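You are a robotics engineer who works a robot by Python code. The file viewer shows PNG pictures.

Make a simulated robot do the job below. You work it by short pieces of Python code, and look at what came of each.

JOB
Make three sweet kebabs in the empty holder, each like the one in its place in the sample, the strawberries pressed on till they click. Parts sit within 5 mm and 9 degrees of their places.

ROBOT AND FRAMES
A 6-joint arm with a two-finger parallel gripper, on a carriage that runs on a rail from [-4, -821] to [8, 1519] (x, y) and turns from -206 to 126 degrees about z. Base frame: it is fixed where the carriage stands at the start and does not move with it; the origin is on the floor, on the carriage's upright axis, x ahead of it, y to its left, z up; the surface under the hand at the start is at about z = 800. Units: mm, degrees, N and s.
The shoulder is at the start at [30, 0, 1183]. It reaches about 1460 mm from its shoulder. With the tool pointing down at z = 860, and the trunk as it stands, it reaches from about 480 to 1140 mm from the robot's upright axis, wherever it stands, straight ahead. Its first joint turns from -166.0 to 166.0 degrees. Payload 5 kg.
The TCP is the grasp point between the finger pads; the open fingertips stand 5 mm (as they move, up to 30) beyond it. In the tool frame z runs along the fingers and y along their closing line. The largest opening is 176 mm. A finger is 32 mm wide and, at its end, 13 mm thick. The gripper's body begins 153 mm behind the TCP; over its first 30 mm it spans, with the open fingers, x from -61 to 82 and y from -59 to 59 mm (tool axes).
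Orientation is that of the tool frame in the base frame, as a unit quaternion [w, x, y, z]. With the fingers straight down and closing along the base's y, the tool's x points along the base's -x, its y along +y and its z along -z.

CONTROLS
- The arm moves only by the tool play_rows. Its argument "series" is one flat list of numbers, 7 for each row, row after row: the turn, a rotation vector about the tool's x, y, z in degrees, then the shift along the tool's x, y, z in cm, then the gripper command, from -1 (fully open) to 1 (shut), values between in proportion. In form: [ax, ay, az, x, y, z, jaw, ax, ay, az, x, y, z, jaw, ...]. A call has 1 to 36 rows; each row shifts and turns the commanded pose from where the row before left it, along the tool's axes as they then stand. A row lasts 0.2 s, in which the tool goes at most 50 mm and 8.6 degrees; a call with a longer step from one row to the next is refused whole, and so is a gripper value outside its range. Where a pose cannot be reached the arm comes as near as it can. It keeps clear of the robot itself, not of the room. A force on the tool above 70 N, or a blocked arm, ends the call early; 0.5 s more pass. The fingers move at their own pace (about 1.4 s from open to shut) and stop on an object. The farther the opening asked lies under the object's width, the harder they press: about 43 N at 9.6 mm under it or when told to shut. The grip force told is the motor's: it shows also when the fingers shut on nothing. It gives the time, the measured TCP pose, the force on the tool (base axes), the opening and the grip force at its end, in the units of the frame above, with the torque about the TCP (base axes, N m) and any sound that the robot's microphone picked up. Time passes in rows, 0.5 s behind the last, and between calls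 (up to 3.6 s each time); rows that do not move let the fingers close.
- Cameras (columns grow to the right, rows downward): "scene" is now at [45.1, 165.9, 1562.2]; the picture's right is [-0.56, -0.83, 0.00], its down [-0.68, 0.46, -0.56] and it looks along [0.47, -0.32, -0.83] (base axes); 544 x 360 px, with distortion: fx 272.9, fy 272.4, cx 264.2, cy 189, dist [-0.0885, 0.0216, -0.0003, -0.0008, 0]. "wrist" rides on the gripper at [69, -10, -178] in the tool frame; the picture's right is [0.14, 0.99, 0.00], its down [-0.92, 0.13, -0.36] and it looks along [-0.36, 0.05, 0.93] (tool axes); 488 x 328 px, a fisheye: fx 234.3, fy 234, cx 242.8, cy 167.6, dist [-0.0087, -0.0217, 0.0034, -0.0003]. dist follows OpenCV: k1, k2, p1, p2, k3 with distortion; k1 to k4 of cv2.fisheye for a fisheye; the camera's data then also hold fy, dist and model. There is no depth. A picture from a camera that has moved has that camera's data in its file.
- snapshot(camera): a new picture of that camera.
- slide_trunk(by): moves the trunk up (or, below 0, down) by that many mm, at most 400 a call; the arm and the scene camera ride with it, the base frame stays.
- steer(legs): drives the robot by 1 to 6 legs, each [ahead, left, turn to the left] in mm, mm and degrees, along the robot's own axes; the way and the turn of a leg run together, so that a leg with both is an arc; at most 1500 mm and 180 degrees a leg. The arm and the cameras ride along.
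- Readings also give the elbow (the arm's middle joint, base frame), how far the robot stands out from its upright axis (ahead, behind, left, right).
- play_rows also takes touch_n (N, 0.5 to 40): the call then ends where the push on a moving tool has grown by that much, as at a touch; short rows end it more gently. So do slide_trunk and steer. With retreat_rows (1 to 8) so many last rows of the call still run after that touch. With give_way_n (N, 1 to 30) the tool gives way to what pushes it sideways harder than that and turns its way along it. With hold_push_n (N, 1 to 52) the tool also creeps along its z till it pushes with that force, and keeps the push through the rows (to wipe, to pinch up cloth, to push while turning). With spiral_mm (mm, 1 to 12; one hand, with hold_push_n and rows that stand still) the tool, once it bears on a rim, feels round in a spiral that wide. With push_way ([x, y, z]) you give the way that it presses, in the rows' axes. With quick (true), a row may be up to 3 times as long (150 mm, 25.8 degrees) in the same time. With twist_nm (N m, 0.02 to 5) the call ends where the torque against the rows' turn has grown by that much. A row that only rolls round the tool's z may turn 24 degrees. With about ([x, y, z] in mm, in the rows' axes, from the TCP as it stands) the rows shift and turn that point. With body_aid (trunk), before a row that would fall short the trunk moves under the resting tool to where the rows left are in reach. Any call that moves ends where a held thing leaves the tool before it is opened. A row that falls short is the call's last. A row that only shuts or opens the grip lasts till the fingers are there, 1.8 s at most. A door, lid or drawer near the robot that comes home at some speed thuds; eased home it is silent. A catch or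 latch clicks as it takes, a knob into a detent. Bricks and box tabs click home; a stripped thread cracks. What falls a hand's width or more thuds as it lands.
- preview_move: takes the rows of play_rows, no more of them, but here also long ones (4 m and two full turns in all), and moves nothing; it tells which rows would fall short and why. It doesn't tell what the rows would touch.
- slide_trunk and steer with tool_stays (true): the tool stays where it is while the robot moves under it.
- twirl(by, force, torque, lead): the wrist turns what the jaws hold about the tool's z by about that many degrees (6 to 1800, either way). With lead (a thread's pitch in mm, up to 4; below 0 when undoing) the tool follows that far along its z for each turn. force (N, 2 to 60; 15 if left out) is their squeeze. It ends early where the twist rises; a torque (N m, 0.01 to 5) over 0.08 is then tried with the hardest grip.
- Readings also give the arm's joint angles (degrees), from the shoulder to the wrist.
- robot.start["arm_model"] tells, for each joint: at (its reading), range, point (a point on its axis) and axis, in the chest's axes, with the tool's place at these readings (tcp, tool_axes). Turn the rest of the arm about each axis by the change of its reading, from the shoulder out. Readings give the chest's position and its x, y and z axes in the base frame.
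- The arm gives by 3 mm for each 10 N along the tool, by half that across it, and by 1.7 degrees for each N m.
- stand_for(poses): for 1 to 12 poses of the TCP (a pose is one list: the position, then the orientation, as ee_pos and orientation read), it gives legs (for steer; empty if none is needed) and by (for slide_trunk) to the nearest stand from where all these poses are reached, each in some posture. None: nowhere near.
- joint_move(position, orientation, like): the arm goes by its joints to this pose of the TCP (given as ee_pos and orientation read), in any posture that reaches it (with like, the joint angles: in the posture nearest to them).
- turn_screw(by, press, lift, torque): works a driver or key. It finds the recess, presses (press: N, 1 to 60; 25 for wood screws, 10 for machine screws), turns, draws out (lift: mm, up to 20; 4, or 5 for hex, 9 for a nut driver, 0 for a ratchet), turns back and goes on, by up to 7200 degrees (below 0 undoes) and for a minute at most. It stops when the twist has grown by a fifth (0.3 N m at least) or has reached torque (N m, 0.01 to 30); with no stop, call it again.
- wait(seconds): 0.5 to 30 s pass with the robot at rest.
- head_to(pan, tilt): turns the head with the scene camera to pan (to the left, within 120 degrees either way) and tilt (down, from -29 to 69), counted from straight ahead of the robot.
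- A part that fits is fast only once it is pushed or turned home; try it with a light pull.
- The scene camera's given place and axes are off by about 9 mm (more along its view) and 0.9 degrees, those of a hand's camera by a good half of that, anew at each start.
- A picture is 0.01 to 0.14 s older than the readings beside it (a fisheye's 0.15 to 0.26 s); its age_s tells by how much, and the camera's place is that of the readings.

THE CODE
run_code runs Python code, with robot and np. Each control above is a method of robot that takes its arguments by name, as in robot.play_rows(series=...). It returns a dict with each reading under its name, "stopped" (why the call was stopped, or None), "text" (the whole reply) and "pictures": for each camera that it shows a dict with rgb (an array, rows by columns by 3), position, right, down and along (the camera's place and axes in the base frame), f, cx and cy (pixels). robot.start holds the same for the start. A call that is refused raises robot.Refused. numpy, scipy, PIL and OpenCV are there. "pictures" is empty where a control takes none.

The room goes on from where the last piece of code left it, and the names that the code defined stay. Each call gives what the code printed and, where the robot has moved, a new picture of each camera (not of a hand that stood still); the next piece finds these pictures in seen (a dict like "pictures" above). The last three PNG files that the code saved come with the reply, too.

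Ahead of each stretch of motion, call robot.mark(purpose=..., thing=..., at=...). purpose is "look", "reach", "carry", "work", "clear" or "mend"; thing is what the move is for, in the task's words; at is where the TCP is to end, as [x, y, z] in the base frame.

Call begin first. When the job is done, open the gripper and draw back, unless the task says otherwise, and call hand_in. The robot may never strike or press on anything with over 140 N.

Request:
begin()

```text
The code runs in /workdir/runs/start0.
time_s: 0.0
ee_pos: [481.7, -674.4, 1078.6]
orientation: [0.0, 0.0, 1.0, 0.0]
contact_force: [0.5, 0.1, -0.2]
ft_torque: [0.03, -0.02, 0.0]
width: 176.1
finger_force: 0.0
joint angles: [56.2, 36.4, 0.0, 93.5, 0.0, 50.1, -56.2]
elbow: [264.5, -351.3, 1680.8]
trunk travel left (down, up): [-150.0, 200.0]
robot x, y, heading: [1.5, -2.5, 0.0]
stands out: [550.0, 247.0, 1750.0, 1052.0]
chest position: [-0.6, -0.2, 1183.0]
chest axes: [[1.0, 0.0, 0.0], [0.0, 1.0, 0.0], [0.0, 0.0, 1.0]]
head pan, tilt: [-34.1, 55.7]
at 0 s; pictures: scene, wrist
```

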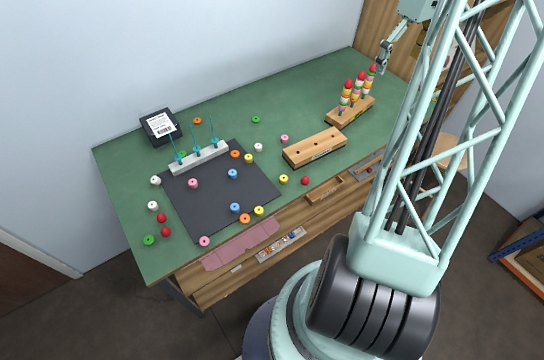

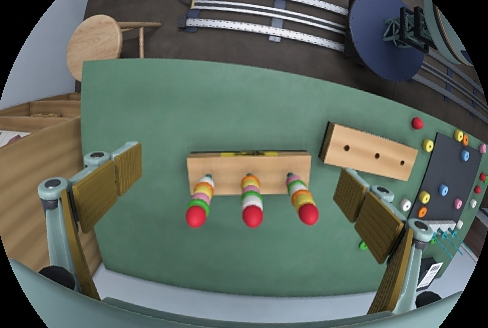

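```python
import numpy as np, cv2, json
from PIL import Image
st=robot.start
for k,v in st.items():
    if k!='pictures': print(k, v)
for c,p in st['pictures'].items():
    print(c,{k:(v if k!='rgb' else v.shape) for k,v in p.items()})
def up(img,box=None,s=3,name='a.png'):
    if box: img=img[box[1]:box[3],box[0]:box[2]]
    im=cv2.resize(img,None,fx=s,fy=s,interpolation=cv2.INTER_CUBIC)
    Image.fromarray(im).save(name)
up(st['pictures']['scene']['rgb'],(80,30,420,290),4,'a.png')
up(st['pictures']['wrist']['rgb'],None,3,'b.png')
```

```text
stopped None
text time_s: 0.0
ee_pos: [481.7, -674.4, 1078.6]
orientation: [0.0, 0.0, 1.0, 0.0]
contact_force: [0.5, 0.1, -0.2]
ft_torque: [0.03, -0.02, 0.0]
width: 176.1
finger_force: 0.0
joint angles: [56.2, 36.4, 0.0, 93.5, 0.0, 50.1, -56.2]
elbow: [264.5, -351.3, 1680.8]
trunk travel left (down, up): [-150.0, 200.0]
robot x, y, heading: [1.5, -2.5, 0.0]
stands out: [550.0, 247.0, 1750.0, 1052.0]
chest position: [-0.6, -0.2, 1183.0]
chest axes: [[1.0, 0.0, 0.0], [0.0, 1.0, 0.0], [0.0, 0.0, 1.0]]
head pan, tilt: [-34.1, 55.7]
time_s 0.0
ee_pos [481.7, -674.4, 1078.6]
orientation [0.0, 0.0, 1.0, 0.0]
contact_force [0.5, 0.1, -0.2]
ft_torque [0.03, -0.02, 0.0]
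width 176.1
finger_force 0.0
joint angles [56.2, 36.4, 0.0, 93.5, 0.0, 50.1, -56.2]
elbow [264.5, -351.3, 1680.8]
trunk travel left (down, up) [-150.0, 200.0]
robot x, y, heading [1.5, -2.5, 0.0]
stands out [550.0, 247.0, 1750.0, 1052.0]
chest position [-0.6, -0.2, 1183.0]
chest axes [[1.0, 0.0, 0.0], [0.0, 1.0, 0.0], [0.0, 0.0, 1.0]]
head pan, tilt [-34.1, 55.7]
arm_model {'at': [56.19, 36.43, 0.0, 93.5, -0.01, 50.07, -56.19], 'range': [[-164.0, 164.0], [-84.0, 118.0], [0.0, 0.0], [2.0, 147.0], [-164.0, 164.0], [-115.0, 115.0], [-172.0, 172.0]], 'point': [[30.0, 0.0, -178.0], [30.0, 0.0, 0.0], [94.4, -96.2, 156.8], [264.8, -350.6, 495.9], [345.1, -470.5, 433.8], [481.6, -674.3, 228.5], [481.6, -674.3, 158.5]], 'axis': [[0.0, 0.0, -1.0], [0.8309, 0.5565, 0.0], [0.0, 0.0, 0.0], [0.8309, 0.5565, 0.0], [0.4267, -0.6372, -0.6418], [0.8308, 0.5565, -0.0001], [0.0, -0.0001, -1.0]], 'slides': [False, False, False, False, False, False, False], 'tcp': [481.6, -674.3, -104.5], 'tool_axes': [[-1.0, -0.0001, 0.0], [-0.0001, 1.0, -0.0001], [0.0, -0.0001, -1.0]]}
scene {'position': array([  45.1,  165.9, 1562.2]), 'right': array([-0.5608, -0.828 ,  0.    ]), 'down': array([-0.6837,  0.463 , -0.5641]), 'along': array([ 0.467 , -0.3163, -0.8257]), 'f': 272.9, 'cx': 264.2, 'cy': 189.0, 'fy': 272.4, 'dist': array([-0.0885,  0.0216, -0.0003, -0.0008,  0.    ]), 'model': 'radial', 'age_s': 0.094, 'rgb': (360, 544, 3)}
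wrist {'position': array([ 410.7, -684.2, 1254.9]), 'right': array([-1.380e-01,  9.904e-01, -9.000e-04]), 'down': array([0.9225, 0.1288, 0.3639]), 'along': array([ 0.3605,  0.0493, -0.9314]), 'f': 234.3, 'cx': 242.8, 'cy': 167.6, 'fy': 234.0, 'dist': array([-0.0087, -0.0217,  0.0034, -0.0003]), 'model': 'fisheye', 'age_s': 0.227, 'rgb': (328, 488, 3)}
at 0 s; pictures: a.png, b.png
```

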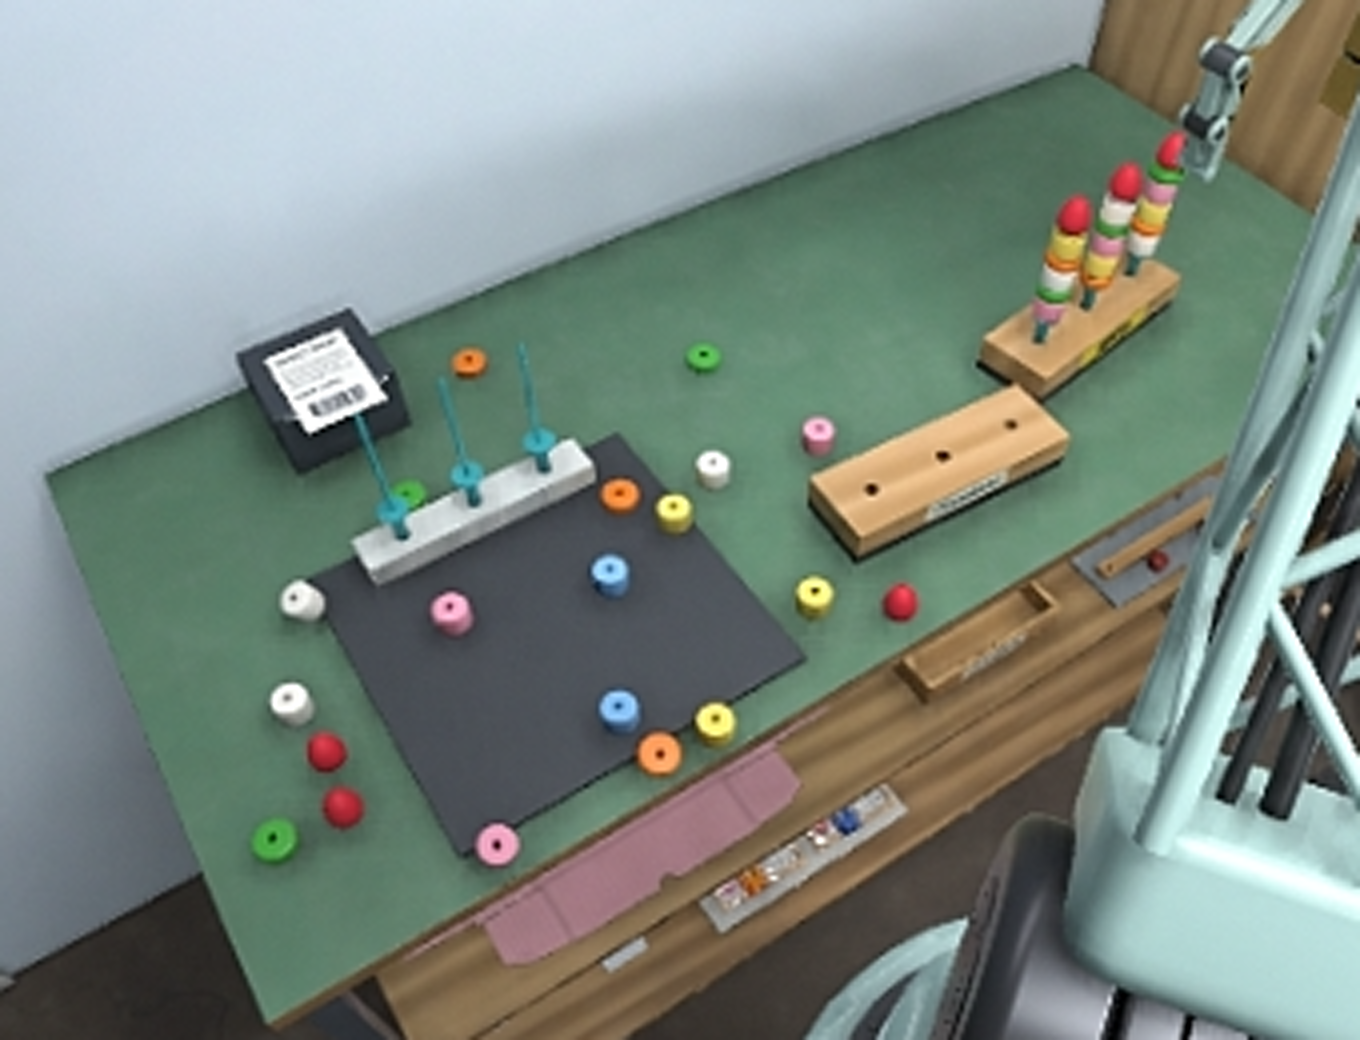

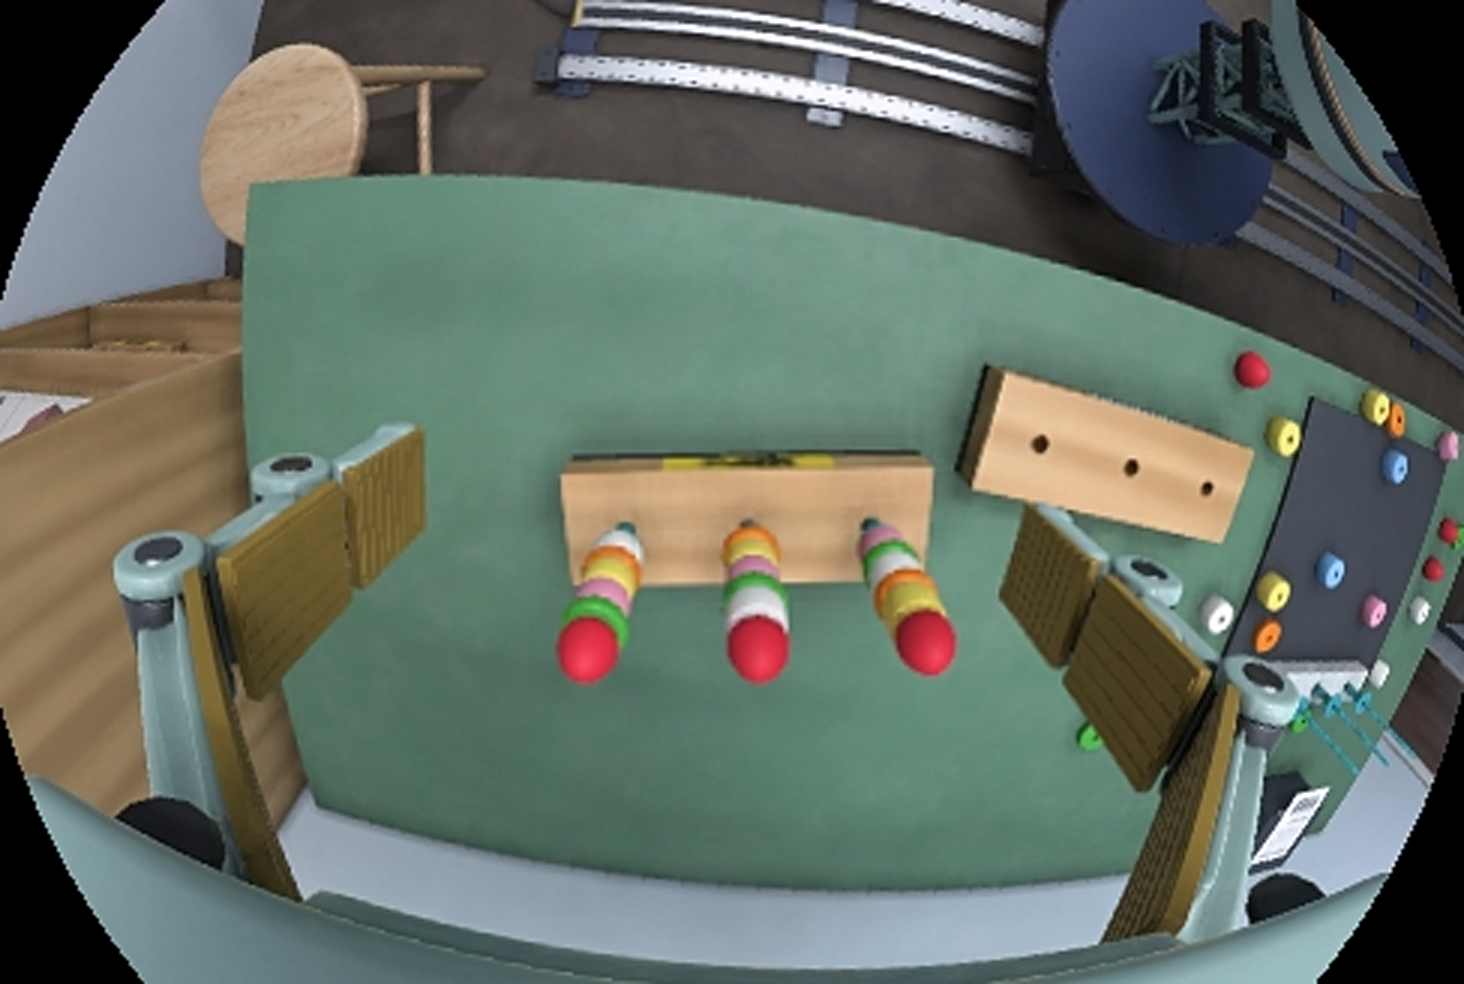

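```python
def snap(cam,n=1):
    ps=[robot.snapshot(camera=cam) for i in range(n)]
    ps=[p['pictures'][cam] for p in ps]
    p=dict(ps[-1]); p['rgb']=np.clip(np.mean([q['rgb'].astype(float) for q in ps],0)+.5,0,255).astype(np.uint8)
    return p
S0=snap('scene',6); W0=snap('wrist',6)
print({k:v for k,v in S0.items() if k!='rgb'})
up(S0['rgb'],(315,50,395,140),11,'a.png')
up(W0['rgb'],(175,140,335,240),8,'b.png')
up(S0['rgb'],(130,100,330,260),7,'c.png')
```

```text
{'position': array([  45.1,  165.9, 1562.2]), 'right': array([-0.5608, -0.828 ,  0.    ]), 'down': array([-0.6837,  0.463 , -0.5641]), 'along': array([ 0.467 , -0.3163, -0.8257]), 'f': 272.9, 'cx': 264.2, 'cy': 189.0, 'fy': 272.4, 'dist': array([-0.0885,  0.0216, -0.0003, -0.0008,  0.    ]), 'model': 'radial', 'age_s': 0.094}
at 0 s; pictures: a.png, b.png, c.png
```

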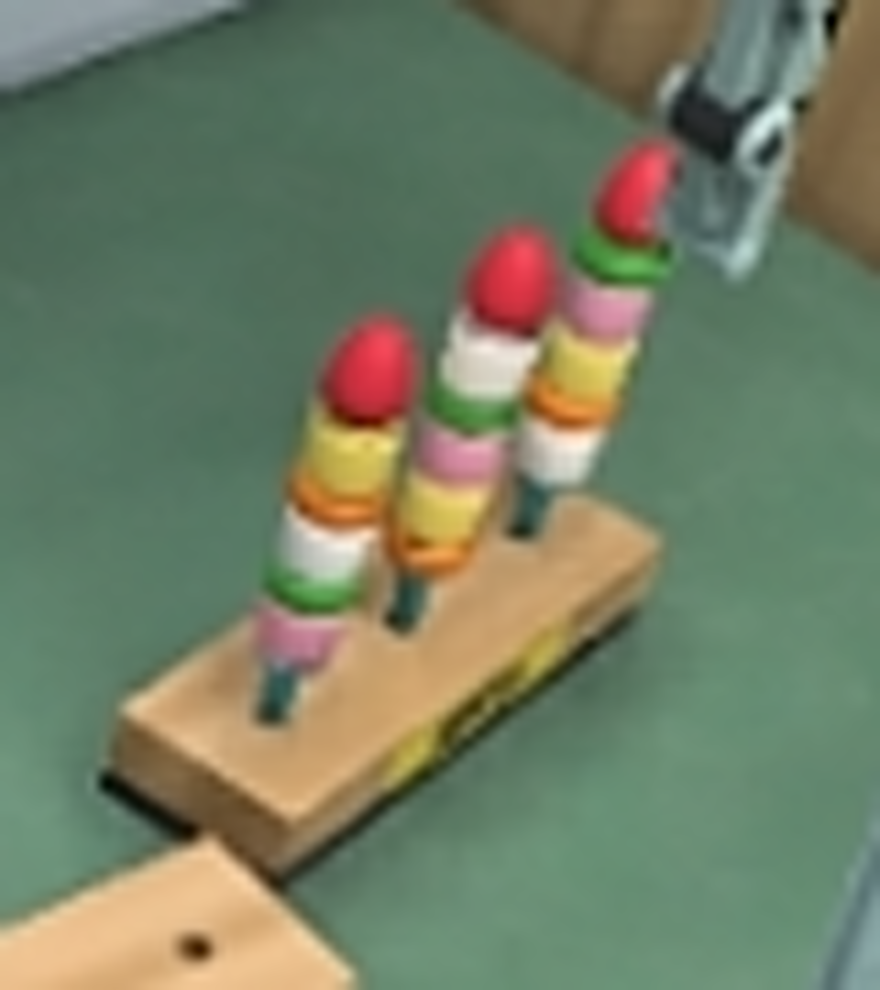

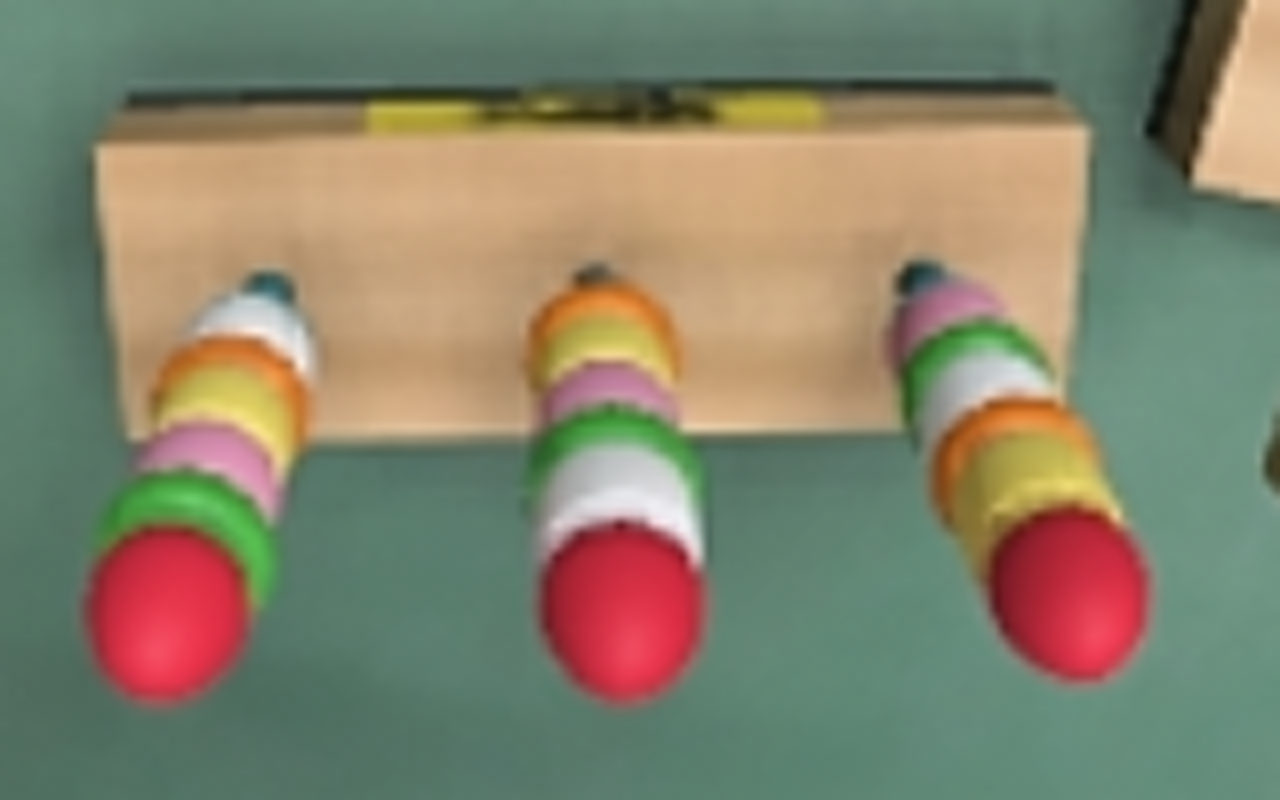

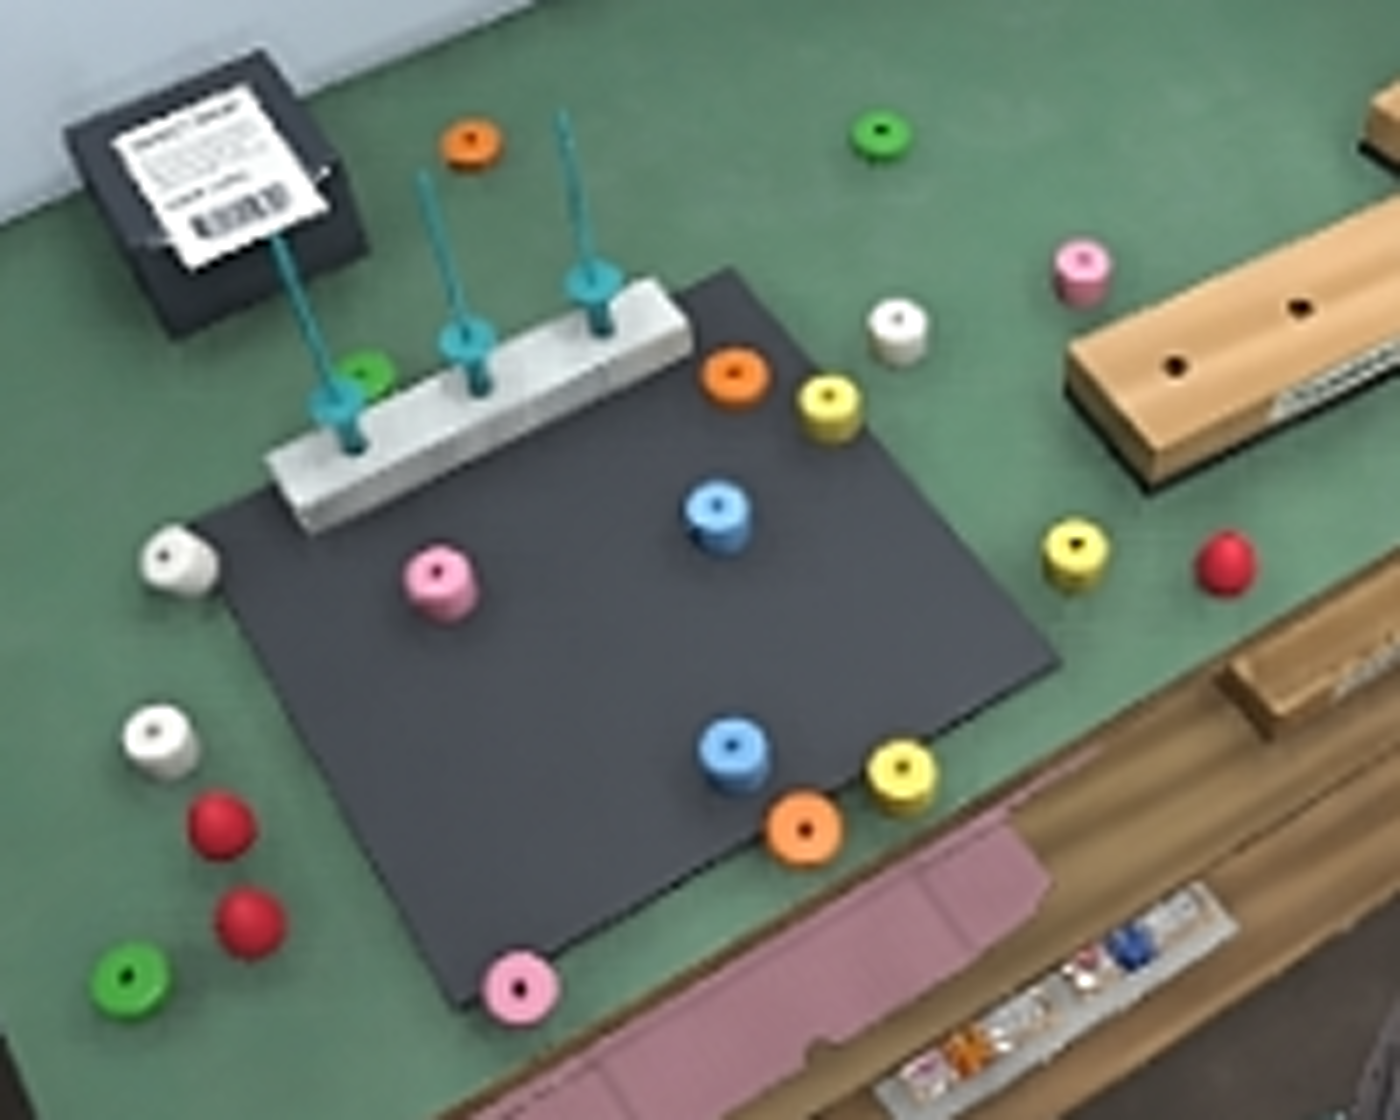

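```python
from scipy.spatial.transform import Rotation as Rot
from scipy.optimize import least_squares
np.set_printoptions(precision=2,suppress=True,linewidth=150)
def camR(p):
    R=np.array([p['right'],p['down'],p['along']],float).T
    U,_,Vt=np.linalg.svd(R); return U@Vt
def Kof(p): return np.array([[p['f'],0,p['cx']],[0,p['fy'],p['cy']],[0,0,1.]])
def ray(p,uv):
    uv=np.array(uv,float).reshape(-1,1,2)
    if p['model']=='fisheye': n=cv2.fisheye.undistortPoints(uv,Kof(p),np.array(p['dist'],float))
    else: n=cv2.undistortPointsIter(uv,Kof(p),np.array(p['dist'],float),None,None,(3,50,1e-9))
    n=n.reshape(-1,2); d=np.c_[n,np.ones(len(n))]@camR(p).T
    d/=np.linalg.norm(d,axis=1)[:,None]
    return d[0] if len(d)==1 else d
def proj(p,X):
    X=np.array(X,float); one=X.ndim==1; X=X.reshape(-1,3)
    c=(X-np.array(p['position']))@camR(p)
    if p['model']=='fisheye':
        r=np.hypot(c[:,0],c[:,1]); th=np.arctan2(r,c[:,2]); k=p['dist']
        td=th*(1+k[0]*th**2+k[1]*th**4+k[2]*th**6+k[3]*th**8)
        s=td/np.maximum(r,1e-9)
        uv=np.c_[p['f']*c[:,0]*s+p['cx'],p['fy']*c[:,1]*s+p['cy']]
    else:
        uv=cv2.projectPoints(c.reshape(-1,1,3),np.zeros(3),np.zeros(3),Kof(p),np.array(p['dist'],float))[0].reshape(-1,2)
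    return uv[0] if one else uv
def onz(p,uv,z):
    d=ray(p,uv); o=np.array(p['position'],float)
    return o+d*((z-o[2])/d[...,2])[...,None] if d.ndim>1 else o+d*(z-o[2])/d[2]
def tri(obs):
    A=np.zeros((3,3)); b=np.zeros(3)
    for p,uv in obs:
        d=ray(p,uv); M=np.eye(3)-np.outer(d,d); A+=M; b+=M@np.array(p['position'])
    X=np.linalg.solve(A,b)
    return X,[np.linalg.norm(proj(p,X)-uv) for p,uv in obs]
def px(x,y,box,s): return np.array([(x+.5)/s-.5+box[0],(y+.5)/s-.5+box[1]])
cs=lambda x,y:px(x,y,(130,100),7)
ca=lambda x,y:px(x,y,(315,50),11)
wb=lambda x,y:px(x,y,(175,140),8)
w3=lambda x,y:px(x,y,(0,0),3)
s4=lambda x,y:px(x,y,(80,30),4)
for nm,a,b in [('h1',cs(1176,366),w3(1207,488)),('h2',cs(1299,307),w3(1131,467)),('h3',ca(195,947),w3(1040,443)),
   ('sc1',ca(120,712),wb(1065,425)),('sc2',ca(288,825),wb(1088,127)),('sc3',ca(662,545),wb(97,147)),
   ('st1',ca(370,372),wb(1070,595)),('st2',ca(513,280),wb(622,612)),('st3',ca(640,190),wb(167,614)),
   ('straw',cs(1227,565),w3(1252,369)),('yel',cs(1076,544),w3(1288,437)),('white',cs(897,319),w3(1220,615)),('blue',cs(717,506),w3(1334,571))]:
    print(nm,*tri([(S0,a),(W0,b)]))
items={'white1':(165,555,825),'white2':(153,732,825),'white3':(897,319,825),'pink1':(437,572,825),'pink2':(519,988,825),'pink3':(1083,259,825),
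'yel1':(828,396,820),'yel2':(1076,544,820),'yel3':(902,767,820),'or1':(470,139,812),'or2':(734,373,812),'or3':(805,829,812),
'gr1':(881,130,812),'gr2':(360,372,812),'gr3':(127,976,812),'blue1':(717,506,825),'blue2':(732,745,825),'s1':(222,825,815),'s2':(250,922,815),'s3':(1227,565,815)}
for k,(x,y,z) in items.items(): print(k,onz(S0,cs(x,y),z))
for x,y in [(355,448),(481,388),(602,330)]: print('stand hole',onz(S0,cs(x,y),830))
for x,y in [(265,460),(310,512),(693,325),(655,280)]: print('stand corner',onz(S0,cs(x,y),830))
for x,y in [(190,525),(460,1010),(1062,660),(732,267)]: print('mat',onz(S0,cs(x,y),802))
for x,y in [(48,478),(272,1025),(1075,66)]: print('table',onz(S0,s4(x,y),800))
for x,y in [(178,340),(370,250)]: print('box',onz(S0,cs(x,y),800))
```

```text
h1 [ 515.25 -300.49  836.41] [np.float64(1.617275854990578), np.float64(2.4994950179135467)]
h2 [ 511.94 -380.43  835.6 ] [np.float64(1.721079455469779), np.float64(2.935410490951029)]
h3 [ 507.15 -460.8   835.89] [np.float64(1.6043041873005888), np.float64(2.998248892697666)]
sc1 [ 614.19 -519.68  835.98] [np.float64(1.0736822709669025), np.float64(2.060136586159102)]
sc2 [ 535.96 -532.38  833.69] [np.float64(1.470807738690581), np.float64(2.9284767969325567)]
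sc3 [ 573.9  -771.31  833.28] [np.float64(1.1262442719254835), np.float64(2.4747631902772906)]
st1 [ 580.18 -565.4   980.77] [np.float64(1.4687705888495404), np.float64(3.6141597760317623)]
st2 [ 592.19 -645.47  981.24] [np.float64(1.3351484322252525), np.float64(3.503691820138434)]
st3 [ 605.55 -725.02  981.93] [np.float64(1.5299342251466128), np.float64(4.100588269430154)]
straw [ 417.14 -259.84  807.73] [np.float64(1.804397871324522), np.float64(2.5566203817854887)]
yel [ 462.12 -200.88  817.58] [np.float64(2.071805997230651), np.float64(2.7783026219344737)]
white [ 632.9  -208.84  818.77] [np.float64(2.131949488928463), np.float64(2.8691441938802327)]
blue [572.73 -64.86 826.1 ] [np.float64(2.2508965644154495), np.float64(2.568169335962092)]
white1 [708.7  173.04 825.  ]
white2 [615.45 214.8  825.  ]
white3 [ 637.79 -206.69  825.  ]
pink1 [623.88  66.46 825.  ]
pink2 [409.45 131.97 825.  ]
pink3 [ 618.67 -314.39  825.  ]
yel1 [ 616.49 -150.15  820.  ]
yel2 [ 468.51 -199.15  820.  ]
yel3 [411.57 -60.45 820.  ]
or1 [909.36 -86.66 812.  ]
or2 [ 663.94 -121.28  812.  ]
or3 [413.08  -9.68 812.  ]
gr1 [ 779.66 -288.48  812.  ]
gr2 [776.78  41.98 812.  ]
gr3 [514.65 270.68 812.  ]
blue1 [582.82 -65.18 825.  ]
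blue2 [461.35  -2.   825.  ]
s1 [558.94 207.12 815.  ]
s2 [507.02 215.34 815.  ]
s3 [ 419.99 -254.88  815.  ]
stand hole [713.43  68.11 830.  ]
stand hole [713.48  -2.19 830.  ]
stand hole [714.   -72.63 830.  ]
stand corner [732.11 109.03 830.  ]
stand corner [688.42 103.34 830.  ]
stand corner [ 690.17 -113.72  830.  ]
stand corner [ 730.16 -113.26  830.  ]
mat [740.25 155.56 802.  ]
mat [425.8  156.73 802.  ]
mat [ 426.85 -161.48  802.  ]
mat [ 740.94 -164.26  802.  ]
table [1010.46  325.99  800.  ]
table [387.22 325.26 800.  ]
table [ 1009.9  -1051.84   800.  ]
box [868.1  113.84 800.  ]
box [871.12  -2.83 800.  ]
at 0 s; pictures: none, as the robot has not moved
```

```python
def Ryaw(a):
    # tool down; a=0 is the start orientation (camera toward -x); a turns about base z
    return Rot.from_euler('z',a,degrees=True).as_matrix()@np.diag([-1.,1,-1])
def q_of(R):
    q=Rot.from_matrix(R).as_quat(); return [float(q[3]),float(q[0]),float(q[1]),float(q[2])]
def R_of(q): return Rot.from_quat([q[1],q[2],q[3],q[0]]).as_matrix()
pts={k:onz(S0,cs(x,y),z) for k,(x,y,z) in items.items()}
for k in ['pink2','yel3','or3','s3','gr3','or1','yel2']:
    for a in (0,90,-90):
        r=robot.stand_for(poses=[[float(pts[k][0]),float(pts[k][1]),835.]+q_of(Ryaw(a))])
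        print(k,a,r['text'] if isinstance(r,dict) else r)
P=[[float(pts[k][0]),float(pts[k][1]),835.]+q_of(Ryaw(0)) for k in ['pink2','yel3','or3','s3','gr3','or1','yel2','gr1']]+[[507.,-461,1030.]+q_of(Ryaw(90)),[515.,-300,880.]+q_of(Ryaw(90))]
print(robot.stand_for(poses=P))
print(robot.preview_move(series=[0,0,0,7,66,0,-1, 0,0,0,0,0,24,-1]))
```

```text
pink2 0 legs: [[-0.4, -68.9, 0.0]]
by: 100.0
pink2 90 legs: [[-0.4, -68.9, 0.0]]
by: 100.0
pink2 -90 legs: [[-0.4, -68.9, 0.0]]
by: 100.0
yel3 0 legs: [[0.8, 144.7, 0.0]]
by: -100.0
yel3 90 legs: [[0.8, 144.7, 0.0]]
by: -100.0
yel3 -90 legs: [[0.8, 144.7, 0.0]]
by: -100.0
or3 0 legs: [[1.2, 219.7, 0.0]]
by: 0.0
or3 90 legs: [[1.2, 219.7, 0.0]]
by: 0.0
or3 -90 legs: [[1.2, 219.7, 0.0]]
by: 0.0
s3 0 legs: []
by: 0.0
s3 90 legs: []
by: 0.0
s3 -90 legs: []
by: 0.0
gr3 0 legs: []
by: 0.0
gr3 90 legs: []
by: 0.0
gr3 -90 legs: []
by: 0.0
or1 0 legs: []
by: 0.0
or1 90 legs: []
by: 0.0
or1 -90 legs: []
by: 0.0
yel2 0 legs: []
by: 0.0
yel2 90 legs: []
by: 0.0
yel2 -90 legs: []
by: 0.0
{'stopped': None, 'text': 'legs: [[-2.5, -455.3, 0.0]]\nby: 0.0', 'legs': [[-2.5, -455.3, 0.0]], 'by': 0.0, 'pictures': {}}
{'stopped': None, 'text': 'would fall short: row 2 (row 2: joint 3 at its end (1 is at the shoulder); short by 227.0 mm and 0.0 degrees; no clear posture reaches the last pose from here; it does with the tool turned by [-11.0, 11.0, 0.0] degrees about the base axes; with body_aid the robot looks for a place from which the rows are in reach)', 'would fall short': 'row 2 (row 2: joint 3 at its end (1 is at the shoulder); short by 227.0 mm and 0.0 degrees; no clear posture reaches the last pose from here; it does with the tool turned by [-11.0, 11.0, 0.0] degrees about the base axes; with body_aid the robot looks for a place from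 which the rows are in reach)', 'pictures': {}}
at 0 s; pictures: scene, wrist
```

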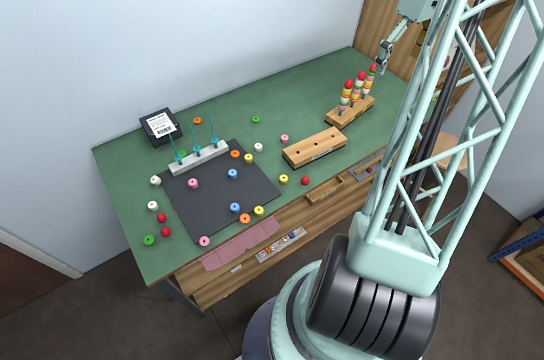

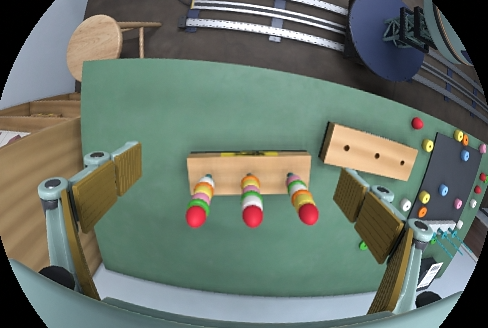

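```python
LOG=[]
def show(r,keys=('time_s','stopped','ee_pos','orientation','contact_force','ft_torque','width','finger_force','joint angles')):
    print(r['text'] if 'text' in r else r)
robot.mark(purpose='reach',thing='skewer',at=[484,-254,1079])
r=robot.steer(legs=[[2.2,420,0]])
show(r); last=r
W1=snap('wrist',4); S1=snap('scene',4)
print({k:v for k,v in W1.items() if k!='rgb'}); print({k:v for k,v in S1.items() if k!='rgb'})
up(W1['rgb'],None,3,'a.png')
```

```text
time_s: 2.9
ee_pos: [485.0, -258.5, 1078.3]
orientation: [0.0, -0.001, 1.0, 0.0]
contact_force: [-0.6, 0.1, 1.6]
ft_torque: [0.02, -0.01, -0.04]
width: 176.1
finger_force: 0.0
joint angles: [56.2, 36.4, 0.0, 93.5, 0.0, 50.0, -56.2]
elbow: [265.5, 67.6, 1678.0]
trunk travel left (down, up): [-150.0, 200.0]
robot x, y, heading: [2.1, 415.2, 0.1]
stands out: [550.0, 247.0, 1334.0, 1468.0]
chest position: [1.6, 416.2, 1182.0]
chest axes: [[1.0, 0.001, 0.0001], [-0.001, 1.0, 0.0], [-0.0001, 0.0, 1.0]]
head pan, tilt: [-34.1, 55.7]
{'position': array([ 415.8, -266.8, 1256.8]), 'right': array([-0.14,  0.99, -0.  ]), 'down': array([0.92, 0.13, 0.36]), 'along': array([ 0.36,  0.05, -0.93]), 'f': 234.3, 'cx': 242.8, 'cy': 167.6, 'fy': 234.0, 'dist': array([-0.01, -0.02,  0.  , -0.  ]), 'model': 'fisheye', 'age_s': 0.231}
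{'position': array([  47.6,  582. , 1562.2]), 'right': array([-0.56, -0.83,  0.  ]), 'down': array([-0.68,  0.46, -0.56]), 'along': array([ 0.47, -0.32, -0.83]), 'f': 272.9, 'cx': 264.2, 'cy': 189.0, 'fy': 272.4, 'dist': array([-0.09,  0.02, -0.  , -0.  ,  0.  ]), 'model': 'radial', 'age_s': 0.098}
at 3 s; pictures: scene, wrist, a.png
```

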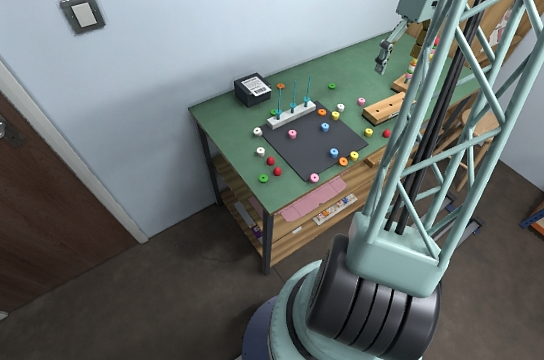

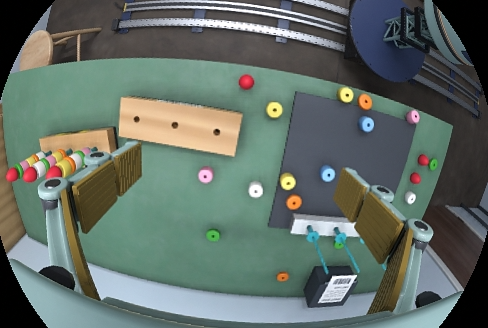

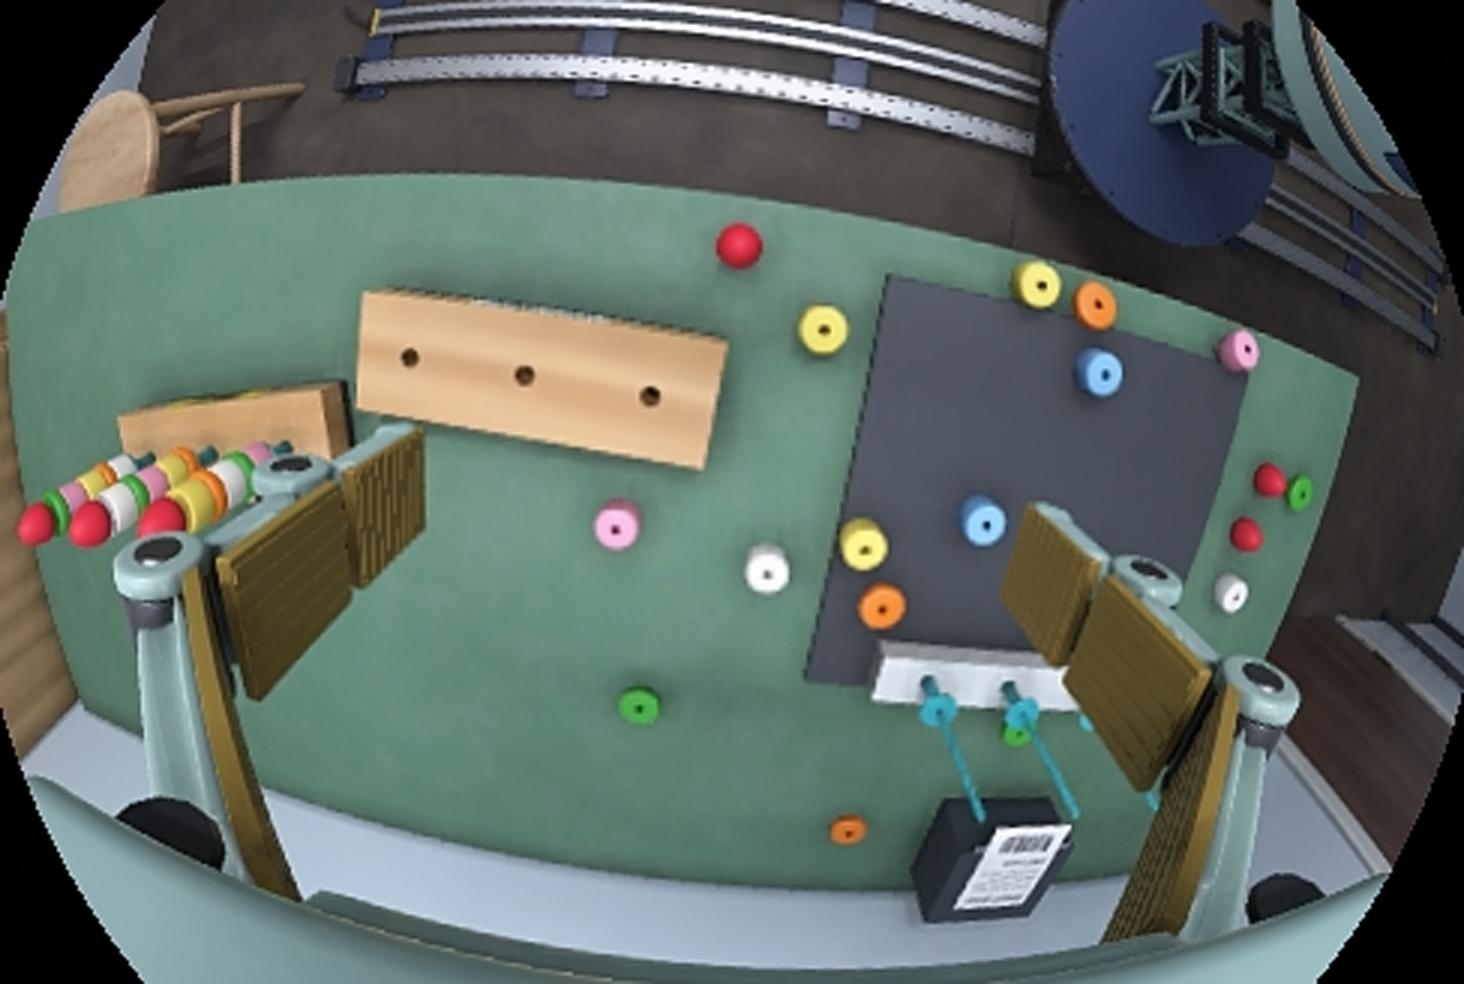

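```python
up(W1['rgb'],(280,200,400,290),10,'a.png')
up(W1['rgb'],(110,60,310,220),7,'b.png')
up(S1['rgb'],(230,60,420,200),7,'c.png')
print(repr(W1['right']),W1['position'].tolist(),W1['right'].tolist(),W1['down'].tolist(),W1['along'].tolist())
print(r['ee_pos'],r['orientation'],r['joint angles'])
```

```text
array([-0.14,  0.99, -0.  ]) [415.8, -266.8, 1256.8] [-0.1411, 0.99, -0.001] [0.9228, 0.1318, 0.3621] [0.3586, 0.0502, -0.9322]
[485.0, -258.5, 1078.3] [0.0, -0.001, 1.0, 0.0] [56.2, 36.4, 0.0, 93.5, 0.0, 50.0, -56.2]
at 3 s; pictures: a.png, b.png, c.png
```

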